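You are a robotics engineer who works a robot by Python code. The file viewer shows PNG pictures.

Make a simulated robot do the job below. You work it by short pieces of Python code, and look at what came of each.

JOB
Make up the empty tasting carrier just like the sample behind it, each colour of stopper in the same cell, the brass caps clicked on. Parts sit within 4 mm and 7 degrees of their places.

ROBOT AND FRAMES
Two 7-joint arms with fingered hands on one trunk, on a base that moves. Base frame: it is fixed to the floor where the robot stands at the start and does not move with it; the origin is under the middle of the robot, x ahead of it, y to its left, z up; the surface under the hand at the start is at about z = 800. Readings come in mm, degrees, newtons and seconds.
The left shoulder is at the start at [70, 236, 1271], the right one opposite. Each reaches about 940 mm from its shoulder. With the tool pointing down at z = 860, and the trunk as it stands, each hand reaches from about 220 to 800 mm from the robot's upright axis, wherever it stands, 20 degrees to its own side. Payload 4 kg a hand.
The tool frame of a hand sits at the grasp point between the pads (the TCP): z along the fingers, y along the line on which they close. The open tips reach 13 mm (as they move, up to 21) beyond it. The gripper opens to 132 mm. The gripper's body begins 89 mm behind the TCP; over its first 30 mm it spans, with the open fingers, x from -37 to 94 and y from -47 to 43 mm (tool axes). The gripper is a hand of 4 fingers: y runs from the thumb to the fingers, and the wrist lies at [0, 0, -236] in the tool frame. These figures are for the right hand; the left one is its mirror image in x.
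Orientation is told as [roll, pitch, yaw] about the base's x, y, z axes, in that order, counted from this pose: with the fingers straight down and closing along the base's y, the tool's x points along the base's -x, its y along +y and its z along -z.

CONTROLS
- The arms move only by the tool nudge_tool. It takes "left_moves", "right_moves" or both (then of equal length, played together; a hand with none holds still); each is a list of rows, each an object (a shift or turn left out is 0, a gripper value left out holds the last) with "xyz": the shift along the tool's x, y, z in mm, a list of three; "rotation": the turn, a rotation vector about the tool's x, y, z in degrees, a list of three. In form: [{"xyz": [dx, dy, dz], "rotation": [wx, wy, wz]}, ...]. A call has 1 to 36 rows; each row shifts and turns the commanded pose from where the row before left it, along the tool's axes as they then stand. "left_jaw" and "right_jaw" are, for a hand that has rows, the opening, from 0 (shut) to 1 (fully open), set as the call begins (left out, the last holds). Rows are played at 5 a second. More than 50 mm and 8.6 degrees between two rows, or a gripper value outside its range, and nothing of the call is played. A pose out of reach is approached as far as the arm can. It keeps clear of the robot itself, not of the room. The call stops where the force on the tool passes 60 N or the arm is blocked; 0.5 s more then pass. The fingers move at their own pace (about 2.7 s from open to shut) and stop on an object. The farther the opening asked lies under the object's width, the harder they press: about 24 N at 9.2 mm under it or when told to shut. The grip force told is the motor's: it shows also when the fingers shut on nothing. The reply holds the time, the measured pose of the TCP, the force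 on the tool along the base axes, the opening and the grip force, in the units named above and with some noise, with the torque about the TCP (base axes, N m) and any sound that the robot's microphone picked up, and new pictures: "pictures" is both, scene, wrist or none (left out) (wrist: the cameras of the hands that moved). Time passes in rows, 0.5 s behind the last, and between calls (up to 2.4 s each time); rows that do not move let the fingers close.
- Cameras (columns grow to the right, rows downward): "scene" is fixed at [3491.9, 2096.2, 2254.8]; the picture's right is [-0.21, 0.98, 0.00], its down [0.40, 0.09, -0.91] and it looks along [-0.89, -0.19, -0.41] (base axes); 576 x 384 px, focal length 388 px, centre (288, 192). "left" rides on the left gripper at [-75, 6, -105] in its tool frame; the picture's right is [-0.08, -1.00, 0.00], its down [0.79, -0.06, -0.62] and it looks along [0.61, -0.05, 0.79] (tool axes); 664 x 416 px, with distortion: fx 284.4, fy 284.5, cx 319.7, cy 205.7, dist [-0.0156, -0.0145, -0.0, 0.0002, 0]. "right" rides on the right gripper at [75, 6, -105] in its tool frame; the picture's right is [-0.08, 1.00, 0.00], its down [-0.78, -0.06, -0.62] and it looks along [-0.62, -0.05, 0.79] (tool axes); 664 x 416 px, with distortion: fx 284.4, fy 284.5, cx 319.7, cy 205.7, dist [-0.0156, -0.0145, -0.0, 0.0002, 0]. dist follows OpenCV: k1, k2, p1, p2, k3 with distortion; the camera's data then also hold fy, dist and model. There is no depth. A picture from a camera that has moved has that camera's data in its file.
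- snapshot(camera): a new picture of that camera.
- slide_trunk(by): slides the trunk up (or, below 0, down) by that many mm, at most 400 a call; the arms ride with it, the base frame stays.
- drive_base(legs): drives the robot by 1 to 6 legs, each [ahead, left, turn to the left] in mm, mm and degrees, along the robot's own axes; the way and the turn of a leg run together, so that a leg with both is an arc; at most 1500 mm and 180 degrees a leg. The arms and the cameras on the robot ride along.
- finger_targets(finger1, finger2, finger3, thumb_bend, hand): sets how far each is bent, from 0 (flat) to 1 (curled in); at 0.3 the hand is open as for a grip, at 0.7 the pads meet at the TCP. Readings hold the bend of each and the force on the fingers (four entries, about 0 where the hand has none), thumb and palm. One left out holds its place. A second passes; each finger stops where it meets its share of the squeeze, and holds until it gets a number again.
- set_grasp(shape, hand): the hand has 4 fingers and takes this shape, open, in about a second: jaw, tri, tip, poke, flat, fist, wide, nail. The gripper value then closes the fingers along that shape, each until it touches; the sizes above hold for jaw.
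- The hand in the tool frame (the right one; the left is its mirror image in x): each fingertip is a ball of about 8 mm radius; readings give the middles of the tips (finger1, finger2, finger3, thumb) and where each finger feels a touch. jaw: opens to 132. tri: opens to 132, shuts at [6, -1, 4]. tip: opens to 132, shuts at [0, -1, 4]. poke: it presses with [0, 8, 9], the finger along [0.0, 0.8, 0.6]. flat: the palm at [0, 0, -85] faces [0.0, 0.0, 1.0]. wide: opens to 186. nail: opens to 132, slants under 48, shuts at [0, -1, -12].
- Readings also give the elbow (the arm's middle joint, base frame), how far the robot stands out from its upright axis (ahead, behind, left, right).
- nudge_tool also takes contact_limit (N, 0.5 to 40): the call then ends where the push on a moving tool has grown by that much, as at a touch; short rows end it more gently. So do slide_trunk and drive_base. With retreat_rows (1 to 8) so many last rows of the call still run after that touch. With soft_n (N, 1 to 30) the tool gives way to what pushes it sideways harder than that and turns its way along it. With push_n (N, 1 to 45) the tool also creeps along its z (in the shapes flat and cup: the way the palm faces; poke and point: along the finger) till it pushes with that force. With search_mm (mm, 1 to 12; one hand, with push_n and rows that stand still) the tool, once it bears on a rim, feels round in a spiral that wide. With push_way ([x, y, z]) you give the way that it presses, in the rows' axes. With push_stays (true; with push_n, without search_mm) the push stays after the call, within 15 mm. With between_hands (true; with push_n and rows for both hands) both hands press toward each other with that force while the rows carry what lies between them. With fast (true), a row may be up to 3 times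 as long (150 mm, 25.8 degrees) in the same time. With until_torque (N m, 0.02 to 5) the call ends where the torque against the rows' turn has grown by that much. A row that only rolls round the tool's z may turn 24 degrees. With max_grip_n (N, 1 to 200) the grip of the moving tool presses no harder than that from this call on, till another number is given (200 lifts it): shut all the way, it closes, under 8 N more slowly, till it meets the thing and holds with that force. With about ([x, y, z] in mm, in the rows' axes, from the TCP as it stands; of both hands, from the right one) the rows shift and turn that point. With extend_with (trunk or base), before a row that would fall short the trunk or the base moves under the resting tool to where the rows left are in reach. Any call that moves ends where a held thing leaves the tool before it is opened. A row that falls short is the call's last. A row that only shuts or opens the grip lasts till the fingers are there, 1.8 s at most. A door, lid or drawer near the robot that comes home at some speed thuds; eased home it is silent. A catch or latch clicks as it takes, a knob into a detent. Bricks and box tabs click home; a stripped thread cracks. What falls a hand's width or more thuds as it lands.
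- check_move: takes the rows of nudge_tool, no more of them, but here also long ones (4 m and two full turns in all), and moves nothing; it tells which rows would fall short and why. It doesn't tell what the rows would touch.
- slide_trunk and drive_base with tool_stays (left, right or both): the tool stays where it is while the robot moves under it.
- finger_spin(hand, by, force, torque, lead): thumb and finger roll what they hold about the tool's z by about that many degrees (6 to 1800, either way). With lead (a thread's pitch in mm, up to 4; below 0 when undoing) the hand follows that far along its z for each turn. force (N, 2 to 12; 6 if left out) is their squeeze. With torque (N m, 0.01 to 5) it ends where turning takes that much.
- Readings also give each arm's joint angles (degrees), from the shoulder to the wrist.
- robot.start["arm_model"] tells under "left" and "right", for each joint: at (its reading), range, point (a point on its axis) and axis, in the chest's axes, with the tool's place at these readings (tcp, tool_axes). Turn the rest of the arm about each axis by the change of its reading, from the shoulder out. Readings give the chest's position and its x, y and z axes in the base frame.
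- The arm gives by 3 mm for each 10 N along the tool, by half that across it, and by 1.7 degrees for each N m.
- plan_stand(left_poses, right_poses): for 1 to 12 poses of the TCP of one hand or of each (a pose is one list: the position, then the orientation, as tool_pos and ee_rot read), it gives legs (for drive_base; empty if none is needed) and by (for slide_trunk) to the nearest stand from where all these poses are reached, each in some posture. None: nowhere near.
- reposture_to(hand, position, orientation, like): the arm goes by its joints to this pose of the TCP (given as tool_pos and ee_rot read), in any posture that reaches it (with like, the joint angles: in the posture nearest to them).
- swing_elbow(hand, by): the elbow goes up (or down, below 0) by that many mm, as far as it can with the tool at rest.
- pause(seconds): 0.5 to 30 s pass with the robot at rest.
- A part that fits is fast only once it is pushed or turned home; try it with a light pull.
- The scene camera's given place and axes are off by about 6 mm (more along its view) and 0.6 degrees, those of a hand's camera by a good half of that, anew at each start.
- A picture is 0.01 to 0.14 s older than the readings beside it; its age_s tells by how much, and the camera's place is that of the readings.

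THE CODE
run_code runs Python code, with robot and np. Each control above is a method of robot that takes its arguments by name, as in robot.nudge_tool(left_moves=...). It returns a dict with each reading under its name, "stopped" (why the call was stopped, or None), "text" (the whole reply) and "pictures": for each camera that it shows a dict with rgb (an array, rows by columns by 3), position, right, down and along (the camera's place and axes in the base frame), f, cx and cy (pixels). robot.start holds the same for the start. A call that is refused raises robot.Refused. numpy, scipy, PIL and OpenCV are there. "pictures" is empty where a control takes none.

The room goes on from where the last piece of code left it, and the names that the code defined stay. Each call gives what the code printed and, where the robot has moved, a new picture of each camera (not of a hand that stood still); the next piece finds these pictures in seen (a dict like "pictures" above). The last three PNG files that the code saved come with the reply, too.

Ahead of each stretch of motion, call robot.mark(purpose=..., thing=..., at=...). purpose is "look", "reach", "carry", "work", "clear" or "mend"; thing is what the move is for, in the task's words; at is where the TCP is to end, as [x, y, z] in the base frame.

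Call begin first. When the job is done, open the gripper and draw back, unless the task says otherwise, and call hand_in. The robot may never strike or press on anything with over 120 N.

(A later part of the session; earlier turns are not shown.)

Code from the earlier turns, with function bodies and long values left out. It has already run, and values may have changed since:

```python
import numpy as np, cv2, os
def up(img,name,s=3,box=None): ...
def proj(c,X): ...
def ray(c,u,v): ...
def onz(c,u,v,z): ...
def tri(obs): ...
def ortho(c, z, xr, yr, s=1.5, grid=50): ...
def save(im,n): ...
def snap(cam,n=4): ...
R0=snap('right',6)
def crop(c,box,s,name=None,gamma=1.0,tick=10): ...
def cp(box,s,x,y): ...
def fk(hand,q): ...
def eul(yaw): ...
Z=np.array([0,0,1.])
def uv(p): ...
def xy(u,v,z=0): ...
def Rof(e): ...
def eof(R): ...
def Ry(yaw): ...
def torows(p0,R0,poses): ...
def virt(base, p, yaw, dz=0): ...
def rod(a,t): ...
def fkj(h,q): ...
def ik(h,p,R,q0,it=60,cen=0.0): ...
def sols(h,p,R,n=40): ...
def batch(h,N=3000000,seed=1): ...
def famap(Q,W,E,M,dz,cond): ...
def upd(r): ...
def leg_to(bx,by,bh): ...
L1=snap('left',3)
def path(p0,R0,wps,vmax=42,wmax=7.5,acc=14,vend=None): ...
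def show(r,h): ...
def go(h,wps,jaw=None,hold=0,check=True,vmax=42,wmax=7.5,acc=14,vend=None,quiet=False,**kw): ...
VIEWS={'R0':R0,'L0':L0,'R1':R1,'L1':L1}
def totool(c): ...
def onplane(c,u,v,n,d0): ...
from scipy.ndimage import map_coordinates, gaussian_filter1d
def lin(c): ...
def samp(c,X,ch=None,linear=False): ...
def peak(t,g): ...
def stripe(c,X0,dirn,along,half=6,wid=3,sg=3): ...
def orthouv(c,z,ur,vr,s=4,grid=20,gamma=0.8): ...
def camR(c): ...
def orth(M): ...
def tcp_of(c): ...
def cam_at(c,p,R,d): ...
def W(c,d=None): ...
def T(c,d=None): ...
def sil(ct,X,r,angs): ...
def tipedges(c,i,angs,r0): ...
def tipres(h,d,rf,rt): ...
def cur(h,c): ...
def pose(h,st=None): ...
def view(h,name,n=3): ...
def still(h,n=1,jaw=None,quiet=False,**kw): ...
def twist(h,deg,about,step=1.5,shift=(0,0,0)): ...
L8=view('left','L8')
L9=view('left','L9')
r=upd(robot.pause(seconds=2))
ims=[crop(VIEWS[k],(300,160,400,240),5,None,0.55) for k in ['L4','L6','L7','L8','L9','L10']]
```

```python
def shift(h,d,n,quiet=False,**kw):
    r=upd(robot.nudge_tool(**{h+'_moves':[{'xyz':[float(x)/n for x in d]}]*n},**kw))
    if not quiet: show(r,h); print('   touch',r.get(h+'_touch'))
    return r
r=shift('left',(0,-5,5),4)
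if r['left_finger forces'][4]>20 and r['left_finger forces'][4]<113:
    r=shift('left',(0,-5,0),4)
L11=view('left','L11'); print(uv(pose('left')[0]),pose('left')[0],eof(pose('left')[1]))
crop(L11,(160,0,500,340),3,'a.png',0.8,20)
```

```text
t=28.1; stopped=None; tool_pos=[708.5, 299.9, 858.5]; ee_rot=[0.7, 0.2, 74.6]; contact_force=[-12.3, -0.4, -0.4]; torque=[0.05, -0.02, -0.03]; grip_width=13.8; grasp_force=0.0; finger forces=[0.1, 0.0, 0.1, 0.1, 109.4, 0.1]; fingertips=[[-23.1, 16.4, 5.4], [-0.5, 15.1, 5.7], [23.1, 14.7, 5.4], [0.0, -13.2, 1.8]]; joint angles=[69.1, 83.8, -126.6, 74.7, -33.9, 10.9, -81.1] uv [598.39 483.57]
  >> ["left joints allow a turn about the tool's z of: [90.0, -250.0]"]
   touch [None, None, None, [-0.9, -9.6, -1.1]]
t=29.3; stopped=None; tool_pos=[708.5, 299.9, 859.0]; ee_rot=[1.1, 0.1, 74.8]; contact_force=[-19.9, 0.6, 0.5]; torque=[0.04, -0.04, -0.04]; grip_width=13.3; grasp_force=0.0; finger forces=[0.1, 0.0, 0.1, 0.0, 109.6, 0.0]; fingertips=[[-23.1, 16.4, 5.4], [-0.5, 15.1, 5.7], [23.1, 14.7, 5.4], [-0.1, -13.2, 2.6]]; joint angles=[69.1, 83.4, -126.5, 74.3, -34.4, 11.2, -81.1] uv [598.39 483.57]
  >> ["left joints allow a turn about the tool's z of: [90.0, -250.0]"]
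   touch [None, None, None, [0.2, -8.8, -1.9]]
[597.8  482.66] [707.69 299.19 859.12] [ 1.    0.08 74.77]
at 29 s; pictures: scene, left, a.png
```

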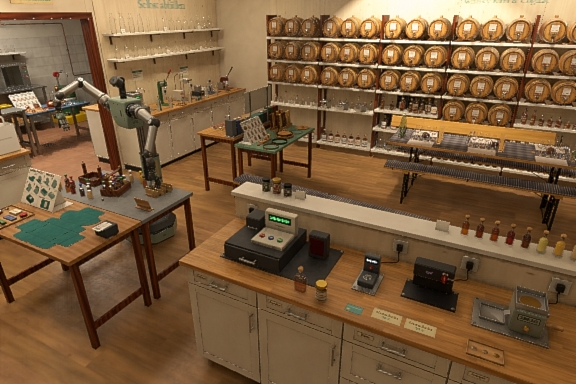

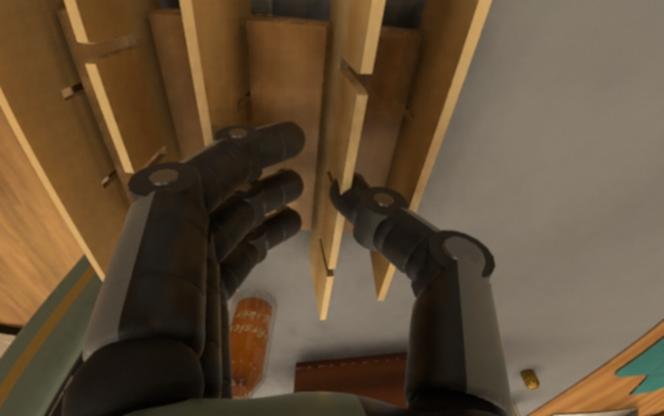

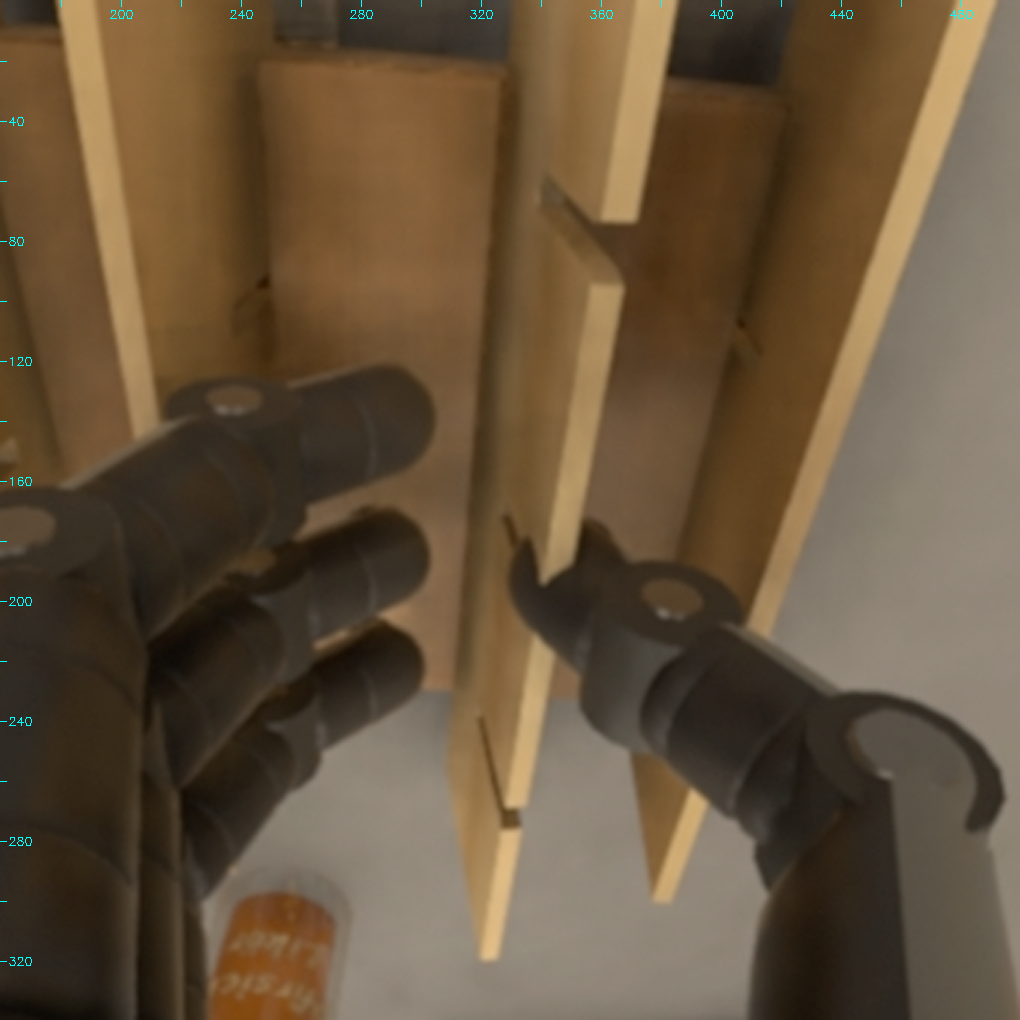

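```python
for i in range(3):
    r=shift('left',(0,-3.5,0),3)
    if not (20<r['left_finger forces'][4]<113): break
L12=view('left','L12'); print(uv(pose('left')[0]),pose('left')[0],eof(pose('left')[1]))
crop(L12,(160,0,500,340),3,'a.png',0.8,20)
```

```text
t=30.4; stopped=None; tool_pos=[708.3, 299.0, 860.1]; ee_rot=[1.2, 0.2, 74.8]; contact_force=[-23.2, 0.6, 1.8]; torque=[0.01, -0.04, -0.03]; grip_width=13.5; grasp_force=0.0; finger forces=[0.0, 0.0, 0.1, 0.1, 109.7, 0.0]; fingertips=[[-23.1, 16.4, 5.4], [-0.5, 15.1, 5.7], [23.1, 14.7, 5.4], [-0.1, -12.6, 1.7]]; joint angles=[68.9, 83.0, -126.5, 73.7, -34.5, 11.5, -80.9] uv [598.45 482.65]
  >> ["left joints allow a turn about the tool's z of: [90.0, -260.0]"]
   touch [None, None, None, [0.1, -7.8, -2.0]]
t=31.5; stopped=None; tool_pos=[723.7, 294.3, 861.5]; ee_rot=[0.1, 0.1, 74.6]; contact_force=[-8.7, 1.0, 4.3]; torque=[0.0, -0.07, -0.09]; grip_width=15.3; grasp_force=0.1; finger forces=[1.2, 1.0, 1.1, 0.0, 5.5, 0.0]; fingertips=[[-22.7, 17.4, 6.2], [0.4, 17.2, 6.1], [23.1, 16.8, 5.9], [-0.2, -21.3, 5.2]]; joint angles=[69.3, 82.4, -125.9, 72.8, -34.5, 11.9, -81.1] uv [614.55 482.38]
  >> ["left joints allow a turn about the tool's z of: [90.0, -260.0]"]
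   touch [[-23.3, 10.0, 7.1], [0.6, 9.4, 7.0], [22.7, 9.8, 7.2], [-0.5, -31.7, 1.8]]
[614.2  483.82] [723.77 295.78 860.7 ] [ 0.31  0.17 74.47]
at 32 s; pictures: scene, left, a.png
```

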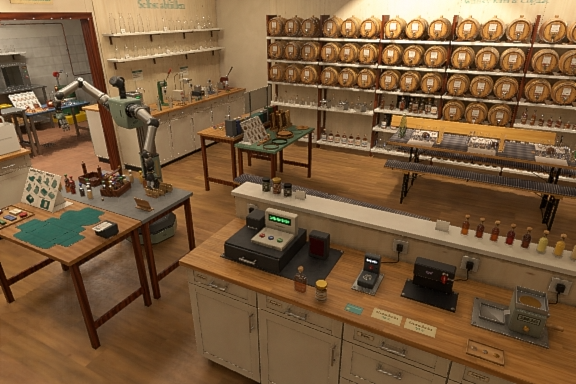

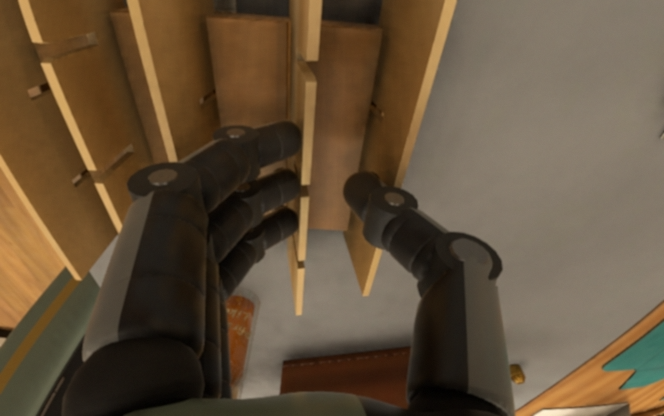

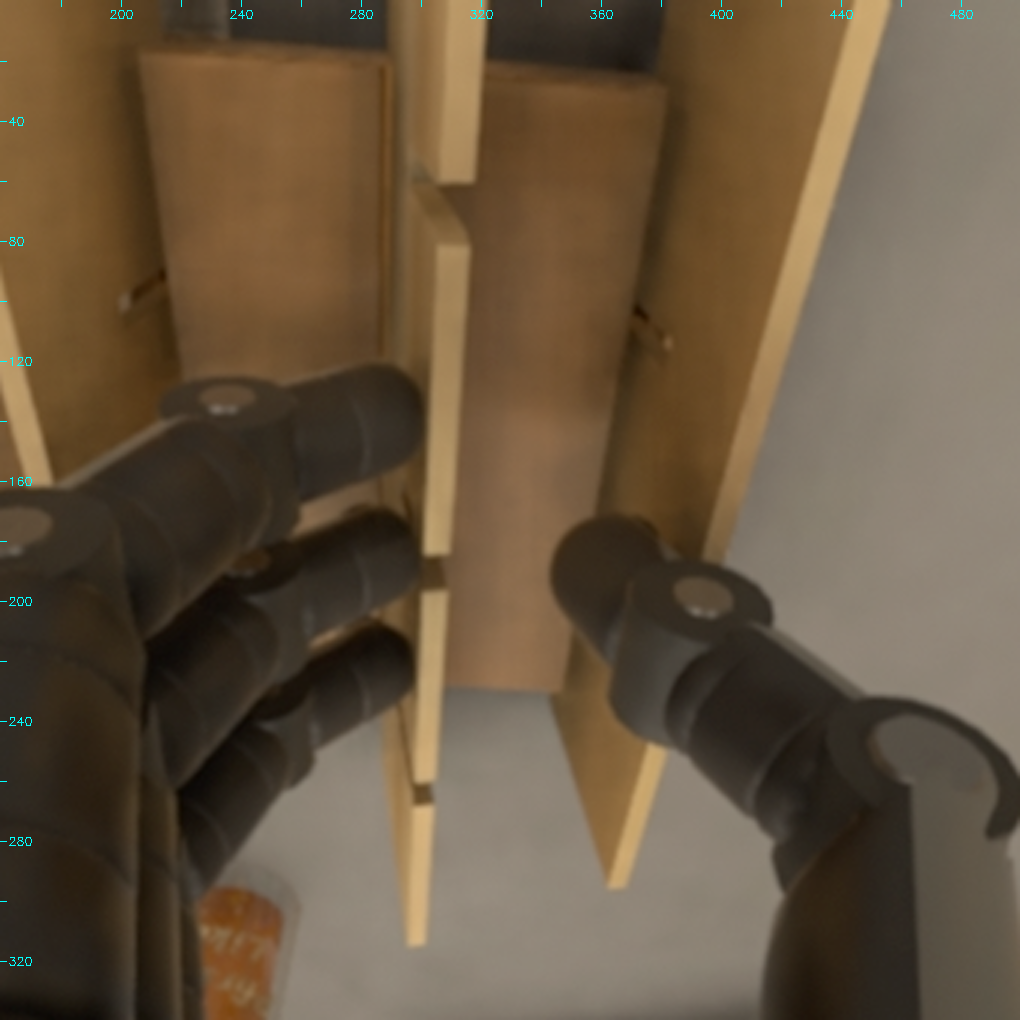

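```python
r=upd(robot.nudge_tool(left_moves=[{'xyz':[0,6,0]},{'xyz':[3,7,0]},{'xyz':[6,5,1]},{'xyz':[3.5,1,1]}])); show(r,'left')
L13=view('left','L13'); print(uv(pose('left')[0]),pose('left')[0],eof(pose('left')[1]))
crop(L13,(160,0,500,340),3,'a.png',0.8,20)
save(orthouv(W(L13),858.5,(540,660),(360,570),5),'b.png')
```

```text
t=32.9; stopped=None; tool_pos=[705.6, 288.6, 857.6]; ee_rot=[0.1, 0.2, 74.7]; contact_force=[0.1, 0.8, -0.2]; torque=[0.01, 0.0, 0.01]; grip_width=14.8; grasp_force=0.1; finger forces=[0.0, 0.1, 0.0, 0.1, 0.1, 0.0]; fingertips=[[-23.4, 15.3, 4.1], [-0.1, 15.0, 6.0], [22.5, 15.1, 5.3], [-0.3, -17.6, 4.7]]; joint angles=[68.7, 84.8, -125.5, 77.7, -33.5, 8.5, -80.4] uv [598.72 471.91]
  >> ["left joints allow a turn about the tool's z of: [90.0, -250.0]"]
[597.84 470.86] [704.47 287.83 857.26] [ 0.16  0.24 74.72]
at 33 s; pictures: scene, left, a.png, b.png
```

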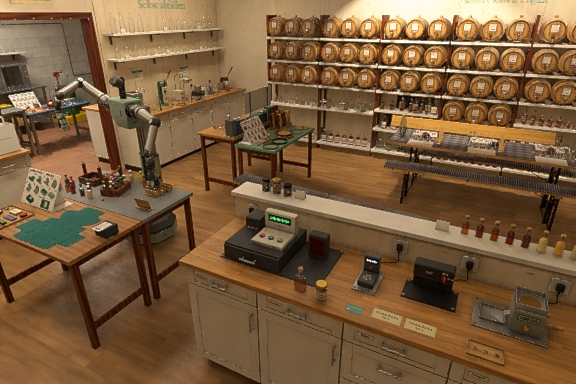

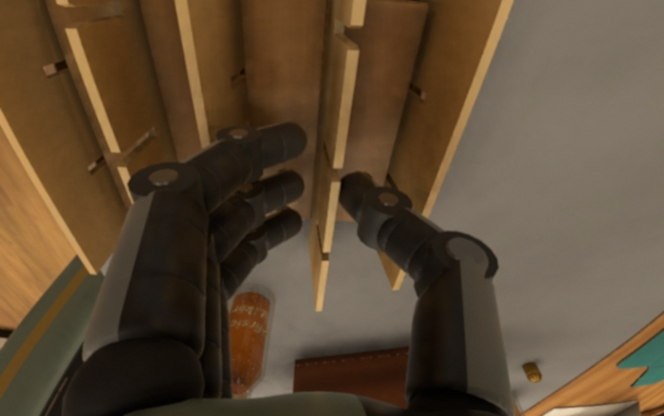

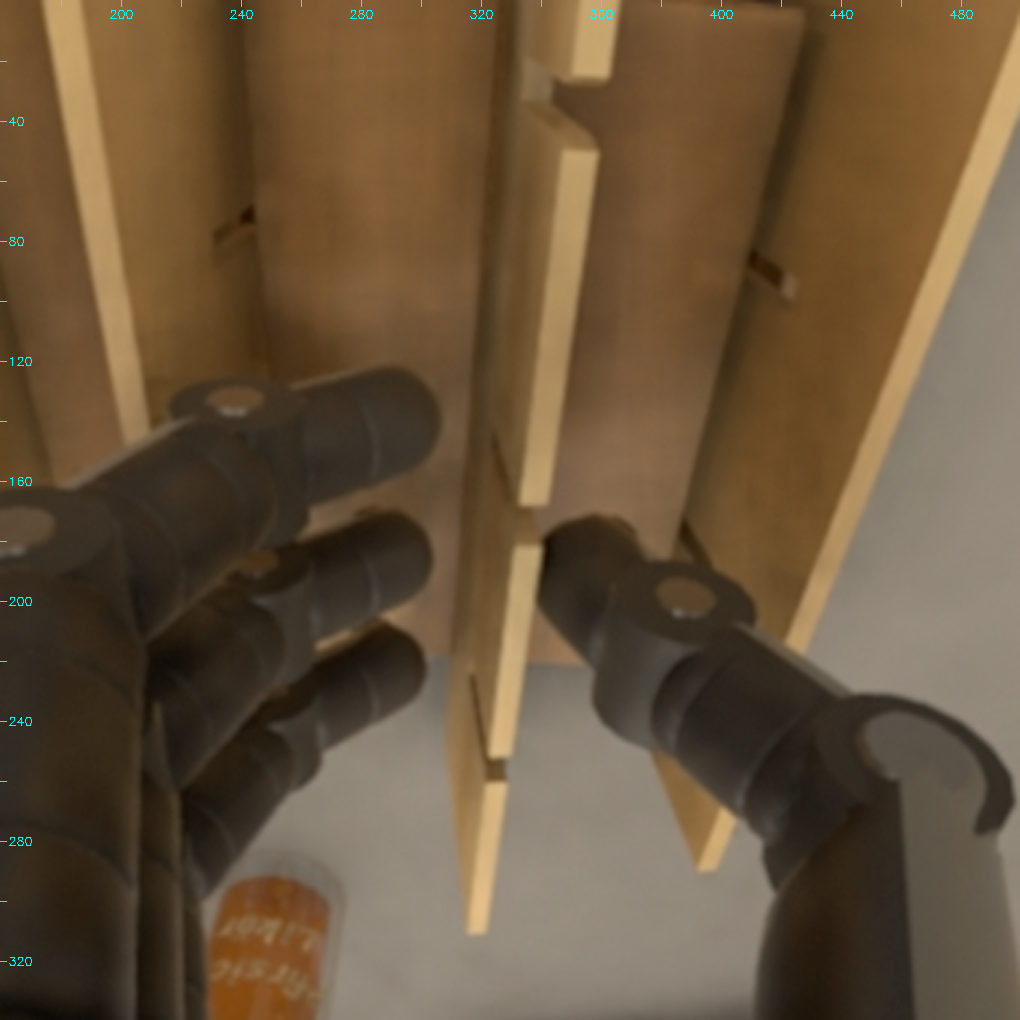

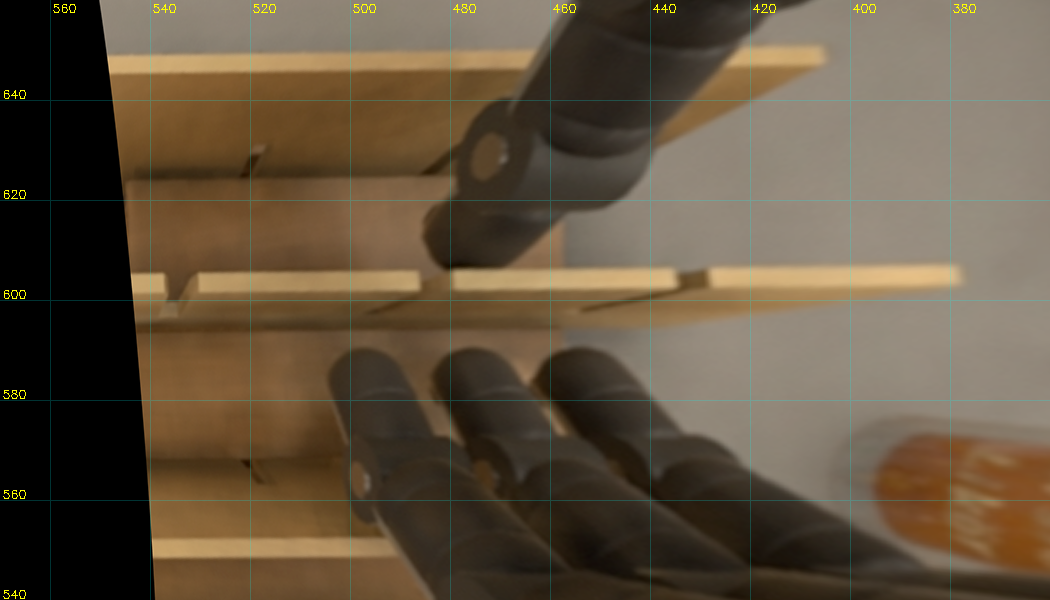

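```python
robot.mark(purpose='reach',thing='long divider',at=[float(x) for x in pose('left')[0]])
r=still('left',2,jaw=0.012,max_grip_n=10); print(r.get('left_touch'))
L14=view('left','L14'); print(uv(pose('left')[0]),pose('left')[0],eof(pose('left')[1]))
crop(L14,(160,0,500,340),3,'a.png',0.8,20)
```

```text
t=34.8; stopped=None; tool_pos=[705.2, 288.7, 857.6]; ee_rot=[0.1, 0.2, 74.7]; contact_force=[-1.4, -0.1, 0.1]; torque=[-0.01, 0.04, -0.02]; grip_width=0.0; grasp_force=9.8; finger forces=[3.0, 3.6, 3.7, 0.0, 10.1, 0.1]; fingertips=[[-22.8, 8.3, 4.8], [0.3, 7.7, 4.6], [23.2, 7.5, 5.9], [-0.3, -8.7, 3.8]]; joint angles=[68.7, 84.8, -125.6, 77.7, -33.5, 8.6, -80.4] uv [598.31 471.9 ]
  >> ["left joints allow a turn about the tool's z of: [90.0, -250.0]"]
[[-22.4, 2.4, 5.2], [1.2, 1.0, 4.6], [24.0, 1.3, 6.0], [0.2, -3.0, 4.2]]
[597.94 470.78] [704.54 287.73 857.11] [ 0.19  0.25 74.69]
at 35 s; pictures: scene, left, a.png
```

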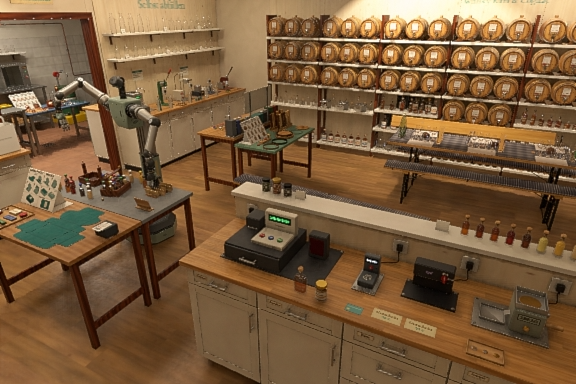

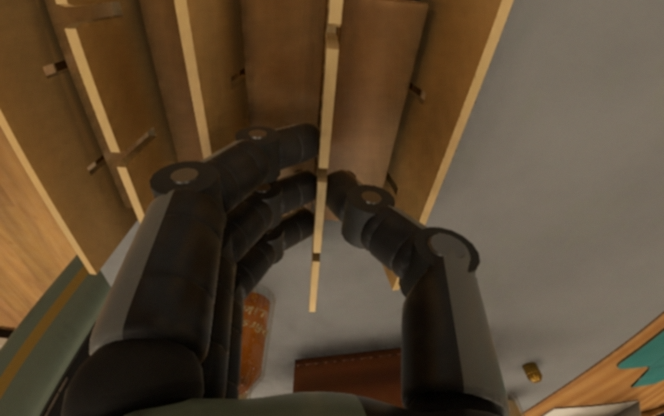

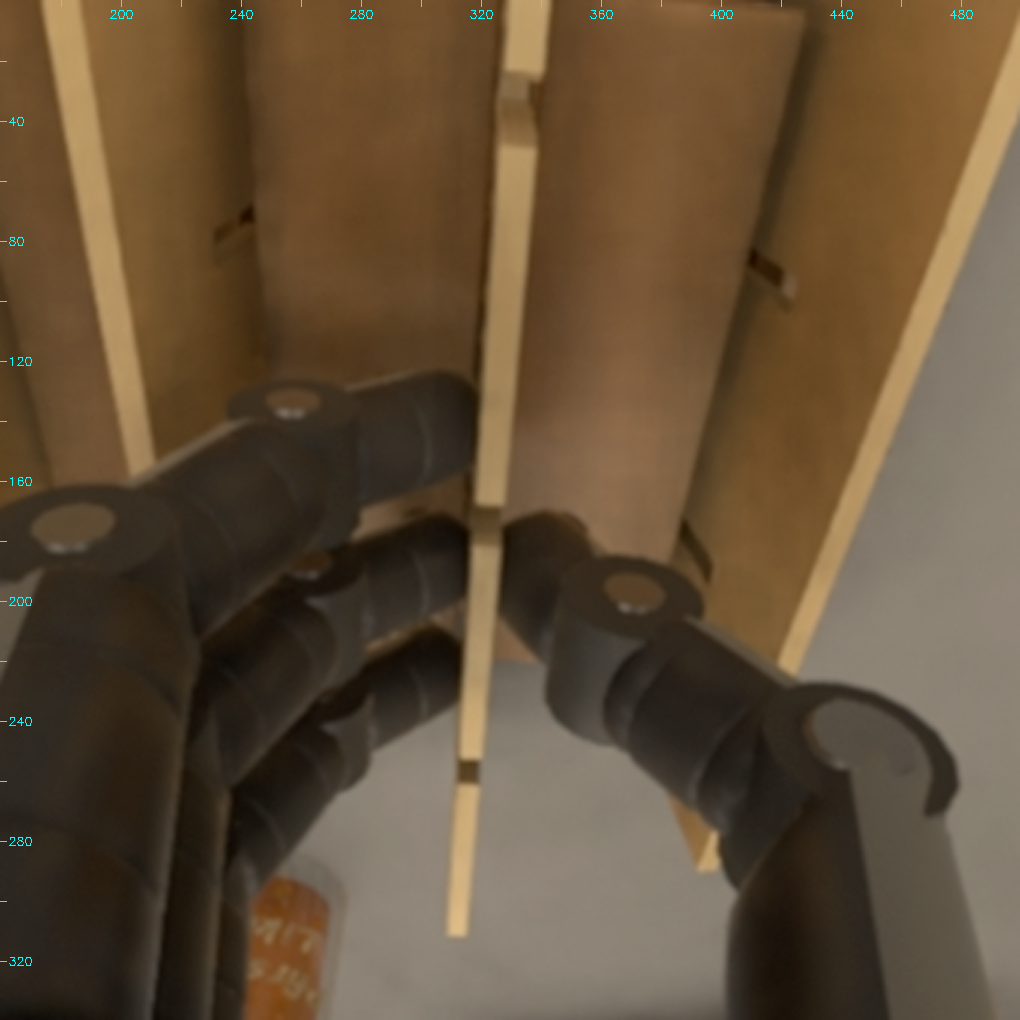

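```python
# carrier model: a forward (short side), b left (long side)
CP=dict(x=578.7,y=-416.4,yaw=-16.45,A=83.3,B=109.3,z0=798.,zt=860.,Ai=74.7,Bi=100.3,zf=804.,p=51.2,g=5.5,gd=4.,pw=14.,pt=12.,zp=965.,zpin=990.,bp=115.3)
def cframe(P):
    t=np.radians(P['yaw']); return np.array([P['x'],P['y'],0]),np.array([np.cos(t),np.sin(t),0]),np.array([-np.sin(t),np.cos(t),0])
def cw(P,a,b,z):
    o,ea,eb=cframe(P); return o+np.multiply.outer(a,ea)+np.multiply.outer(b,eb)+np.multiply.outer(z,Z)
def cedges(P):
    A,B,Ai,Bi,z0,zt,zf,p,g=[P[k] for k in('A','B','Ai','Bi','z0','zt','zf','p','g')];E=[]
    for s in(1,-1):
        E+=[('top',(s*A,-B,zt),(s*A,B,zt)),('top',(-A,s*B,zt),(A,s*B,zt)),('bot',(s*A,-B,z0),(s*A,B,z0)),('bot',(-A,s*B,z0),(A,s*B,z0))]
        E+=[('in',(s*Ai,-Bi,zt),(s*Ai,Bi,zt)),('in',(-Ai,s*Bi,zt),(Ai,s*Bi,zt))]
        E+=[('flo',(s*Ai,-Bi,zf),(s*Ai,Bi,zf)),('flo',(-Ai,s*Bi,zf),(Ai,s*Bi,zf))]
        for t in(1,-1):
            E+=[('ver',(s*A,t*B,z0),(s*A,t*B,zt))]
            E+=[('gro',(t*p/2,s*Bi,zf+6),(t*p/2,s*Bi,zt-2))]
            for bb in (B,B+P['pt']):
                E+=[('post',(t*P['pw'],s*bb,zt+5),(t*P['pw'],s*bb,P['zp']))]
            E+=[('ptop',(t*P['pw'],s*B,P['zp']),(t*P['pw'],s*(B+P['pt']),P['zp']))]
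        for bb in (B,B+P['pt']): E+=[('ptop',(-P['pw'],s*bb,P['zp']),(P['pw'],s*bb,P['zp']))]
        for k in(-1,0,1): E+=[('gro',(s*Ai,k*p,zf+6),(s*Ai,k*p,zt-2))]
    return E
def cboxes(P):
    A,B,Ai,Bi,z0,zt,zf=[P[k] for k in('A','B','Ai','Bi','z0','zt','zf')]
    return [((Ai,-B,z0),(A,B,zt)),((-A,-B,z0),(-Ai,B,zt)),((-A,Bi,z0),(A,B,zt)),((-A,-B,z0),(A,-Bi,zt)),((-A,-B,z0),(A,B,zf)),
            ((-P['pw'],B,z0),(P['pw'],B+P['pt'],P['zp'])),((-P['pw'],-B-P['pt'],z0),(P['pw'],-B,P['zp']))]
def toc(P,X):
    o,ea,eb=cframe(P); d=np.asarray(X)-o; return np.stack([d@ea,d@eb,d[...,2]],-1)
def visible(P,cam,Xc):
    o=toc(P,cam['position']); d=Xc-o; ok=np.ones(len(Xc),bool)
    for lo,hi in cboxes(P):
        t1=(np.array(lo)+.3-o)/(d+1e-12);t2=(np.array(hi)-.3-o)/(d+1e-12)
        tn=np.minimum(t1,t2).max(1);tf=np.maximum(t1,t2).min(1); ok&=~((tn<tf)&(tn<1)&(tf>0))
    return ok
def drawc(c,P,box,s,gamma=0.7,pts=None):
    im=crop(c,box,s,None,gamma,20); w=W(c)
    for kind,a,b in cedges(P):
        Xc=np.linspace(a,b,int(np.linalg.norm(np.subtract(a,b))/2)+2); v=visible(P,w,Xc)
        for q in proj(w,cw(P,*Xc[v].T)): cv2.circle(im,tuple(((q-box[:2]+.5)*s).astype(int).tolist()),1,(0,255,0),-1)
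    if pts is not None:
        for q in pts: cv2.circle(im,tuple(((q-box[:2]+.5)*s).astype(int).tolist()),2,(255,0,255),-1)
    return im
save(drawc(R0,CP,(180,30,460,250),5),'a.png');save(drawc(L1,CP,(240,70,530,280),5),'b.png')
```

```text
at 35 s; pictures: a.png, b.png
```

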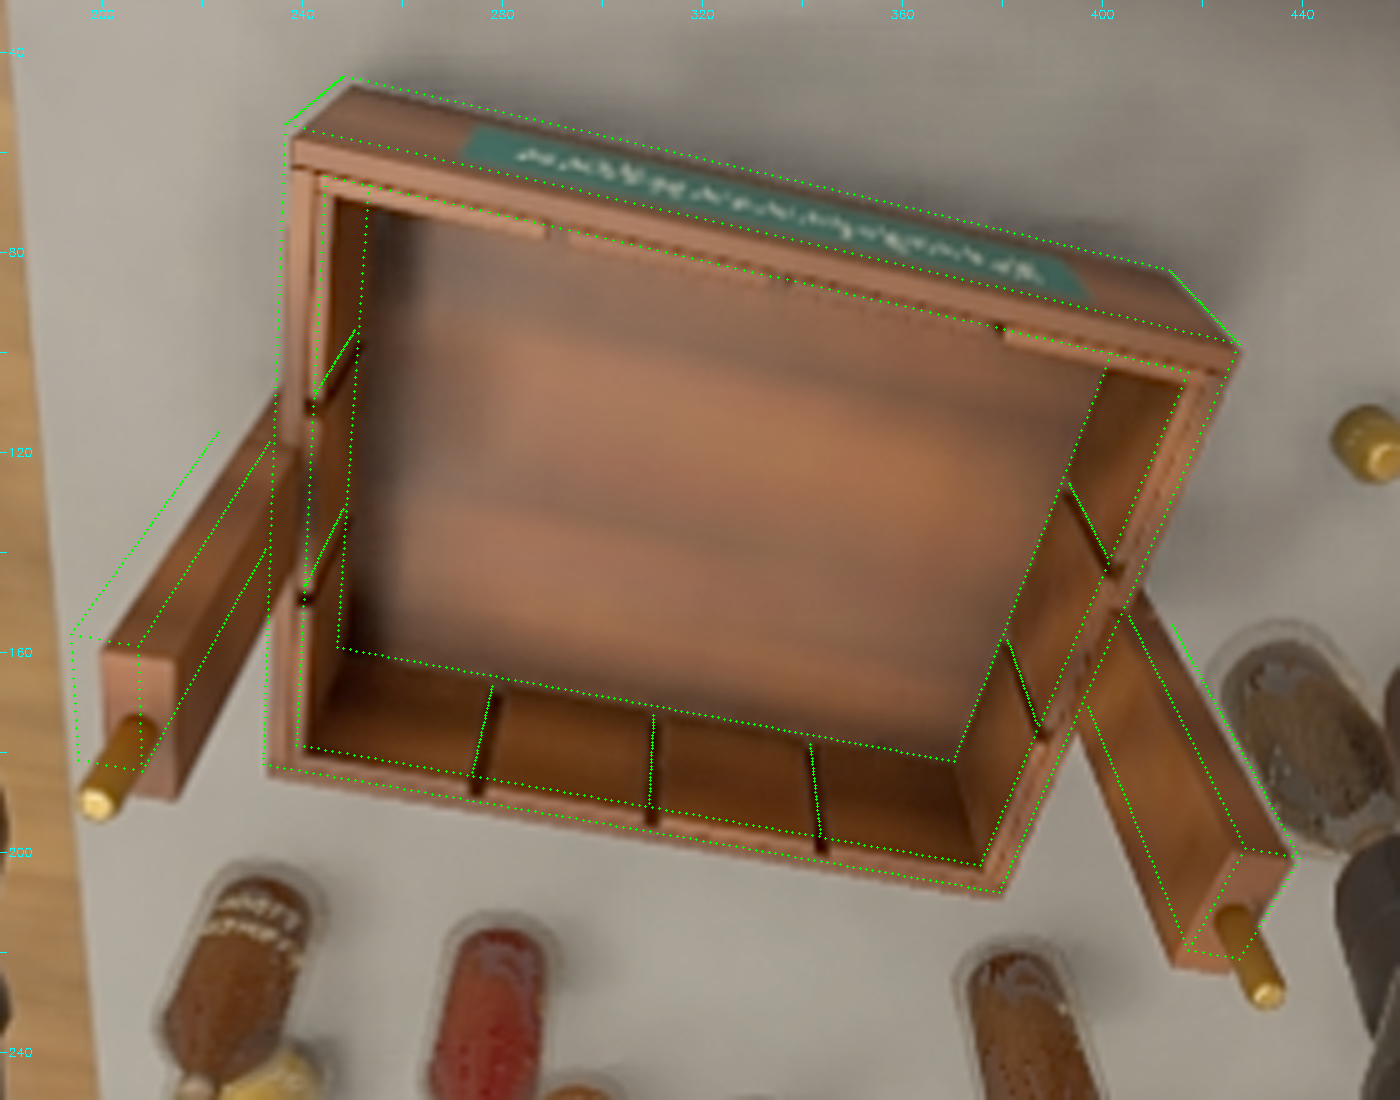

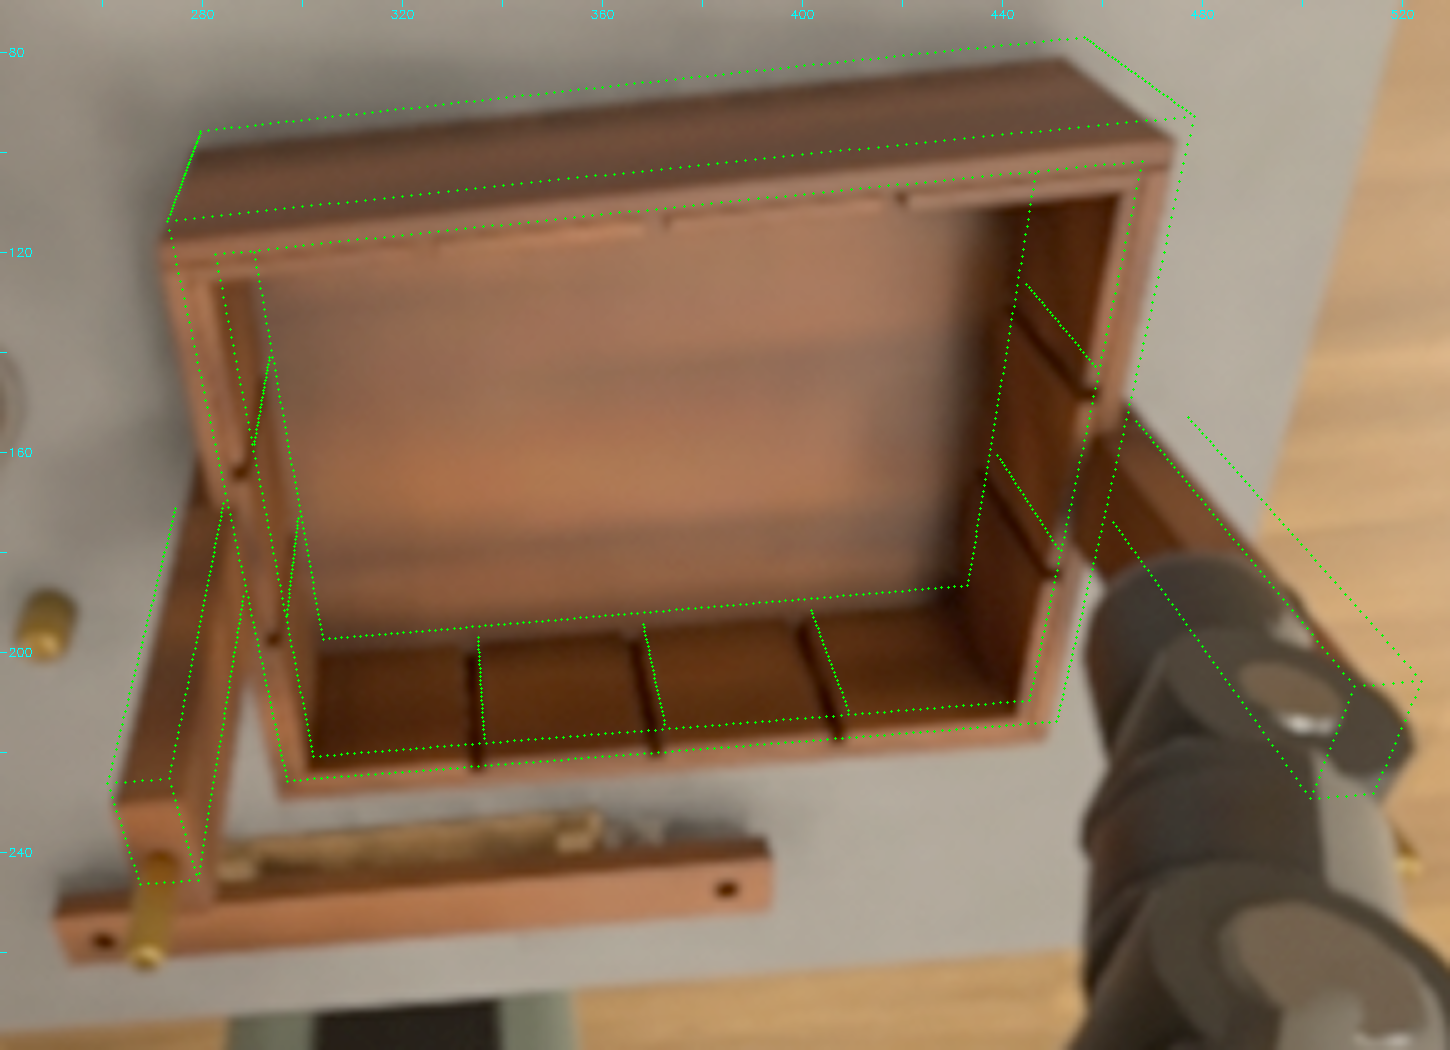

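```python
CP.update(bi=106.5,pt=13.)
def cedges(P):
    A,B,Ai,Bi,z0,zt,zf,p,g=[P[k] for k in('A','B','Ai','Bi','z0','zt','zf','p','g')];E=[]
    b1,b2=P['bi'],P['bi']+P['pt']
    for s in(1,-1):
        E+=[('top',(s*A,-B,zt),(s*A,B,zt)),('top',(-A,s*B,zt),(A,s*B,zt)),('bot',(s*A,-B,z0),(s*A,B,z0)),('bot',(-A,s*B,z0),(A,s*B,z0))]
        E+=[('in',(s*Ai,-Bi,zt),(s*Ai,Bi,zt)),('in',(-Ai,s*Bi,zt),(Ai,s*Bi,zt))]
        E+=[('flo',(s*Ai,-Bi,zf),(s*Ai,Bi,zf)),('flo',(-Ai,s*Bi,zf),(Ai,s*Bi,zf))]
        for t in(1,-1):
            E+=[('ver',(s*A,t*B,z0),(s*A,t*B,zt))]
            E+=[('gro',(t*p/2,s*Bi,zf+6),(t*p/2,s*Bi,zt-2))]
            for bb in (b1,b2):
                E+=[('post',(t*P['pw'],s*bb,zt+5),(t*P['pw'],s*bb,P['zp']))]
            E+=[('ptop',(t*P['pw'],s*b1,P['zp']),(t*P['pw'],s*b2,P['zp']))]
        for bb in (b1,b2): E+=[('ptop',(-P['pw'],s*bb,P['zp']),(P['pw'],s*bb,P['zp']))]
        for k in(-1,0,1): E+=[('gro',(s*Ai,k*p,zf+6),(s*Ai,k*p,zt-2))]
    return E
def cboxes(P):
    A,B,Ai,Bi,z0,zt,zf=[P[k] for k in('A','B','Ai','Bi','z0','zt','zf')];b1,b2=P['bi'],P['bi']+P['pt']
    return [((Ai,-B,z0),(A,B,zt)),((-A,-B,z0),(-Ai,B,zt)),((-A,Bi,z0),(A,B,zt)),((-A,-B,z0),(A,-Bi,zt)),((-A,-B,z0),(A,B,zf)),
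            ((-P['pw'],b1,z0),(P['pw'],b2,P['zp'])),((-P['pw'],-b2,z0),(P['pw'],-b1,P['zp']))]
def fingermask(c):
    ct=T(c); m=np.zeros(c['rgb'].shape[:2],np.uint8); 
    for i,t in enumerate(c['tips']):
        s=-1 if i==3 else 1; o=np.clip((abs(t[1])-8)/66,0,1.3)
        ch=[t,np.array([t[0],t[1]+s*((18 if s>0 else 12)*(1-o)-4*o),-14]),np.array([t[0],s*((42 if s>0 else 44)+22*o),-44]),np.array([t[0],s*(38+6*o),-85])]
        for (a,b,rr) in [(ch[0],ch[1],11),(ch[1],ch[2],13),(ch[2],ch[3],16)]:
            for k in np.linspace(0,1,12):
                X=a+(b-a)*k; q=proj(ct,X); dep=(X-ct['position'])@ct['along']
                cv2.circle(m,(int(q[0]),int(q[1])),int(rr*284/dep*1.08),1,-1)
    m[385:]=1
    return m
def detect(c,P,rng_=3.0,step=4,w=None,kinds=None,extra=None):
    w=w or W(c); out=[]; 
    if 'fm' not in c: c['fm']=fingermask(c)
    m=c['fm'] if extra is None else (c['fm']|extra)
    img=c['rgb'].astype(float); t=np.arange(-rng_-2,rng_+2.01,0.25)
    for ei,(kind,a,b) in enumerate(cedges(P)):
        if kinds and kind not in kinds: continue
        a=np.array(a);b=np.array(b);L=np.linalg.norm(b-a); n=max(2,int(L/step)); ss=(np.arange(n)+.5)/n
        Xc=a+(b-a)*ss[:,None]; v=visible(P,w,Xc)
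        for s_,X in zip(ss[v],Xc[v]):
            q=proj(w,cw(P,*X)); q2=proj(w,cw(P,*(X+(b-a)/L)))
            if not(5<q[0]<658 and 5<q[1]<410) or m[int(q[1]),int(q[0])]: continue
            d=q2-q
            if np.linalg.norm(d)<0.12: continue
            d/=np.linalg.norm(d); nn=np.array([-d[1],d[0]])
            G=q+t[:,None,None]*nn+np.array([-1,0,1])[None,:,None]*d
            pr=np.stack([map_coordinates(img[...,k],[G[...,1],G[...,0]],order=1,mode='nearest').mean(1) for k in range(3)],1)
            if kind=='gro': g=gaussian_filter1d(pr[:,0],5,order=2)*16*2.5; g=g
            else: g=np.linalg.norm(gaussian_filter1d(pr,3,order=1,axis=0),axis=1)*4
            k=peak(t[8:-8],g[8:-8]); st=g[8:-8].max()
            if abs(k)>=rng_-0.2 or st<(5 if kind=='gro' else 12): continue
            out.append((ei,s_,q+k*nn,nn,st,kind))
    return out
def cres(w,P,D):
    if not D: return np.zeros(0)
    E=cedges(P); X=np.array([np.array(E[e][1])+(np.array(E[e][2])-E[e][1])*s for e,s,*_ in D])
    return ((proj(w,cw(P,*X.T))-np.array([d[2] for d in D]))*np.array([d[3] for d in D])).sum(1)
R2=dict(seen['right']) if False else None
print(os.listdir('pics')[:40])
P0=dict(CP);P0.update(x=580.5,y=-415.8,yaw=-16.3,A=82.5,B=108.5);P1=dict(P0);P1.update(x=576.5,y=-411.5)
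save(drawc(R0,P0,(180,30,460,250),5),'a.png');save(drawc(L1,P1,(240,70,530,280),5),'b.png')
im=L1['rgb'].copy();im[fingermask(L1)>0]//=3;im2=L14['rgb'].copy();im2[fingermask(L14)>0,1]=0;save(np.hstack([im,im2]),'c.png')
```

```text
['001_scene.png', '088_left.png', '021_right.json', '123_left.png', '083_left.json', '015_scene.json', '093_right.json', '065_left.png', '078_right.png', '077_left.png', '053_scene.png', '032_left.json', '001_right.png', '083_right.json', '098_scene.json', '060_left.json', '070_left.json', '070_left.png', '100_left.png', '004_right.png', '046_scene.json', '005_right.png', '085_left.json', '124_left.json', '109_scene.png', '114_left.json', '083_scene.json', '063_left.json', '091_left.json', '058_left.png', '019_scene.json', '023_scene.png', '004_right.json', '048_left.png', '032_right.png', '000_scene.png', '071_left.png', '062_left.json', '125_left.json', '102_left.png']
at 35 s; pictures: a.png, b.png, c.png
```

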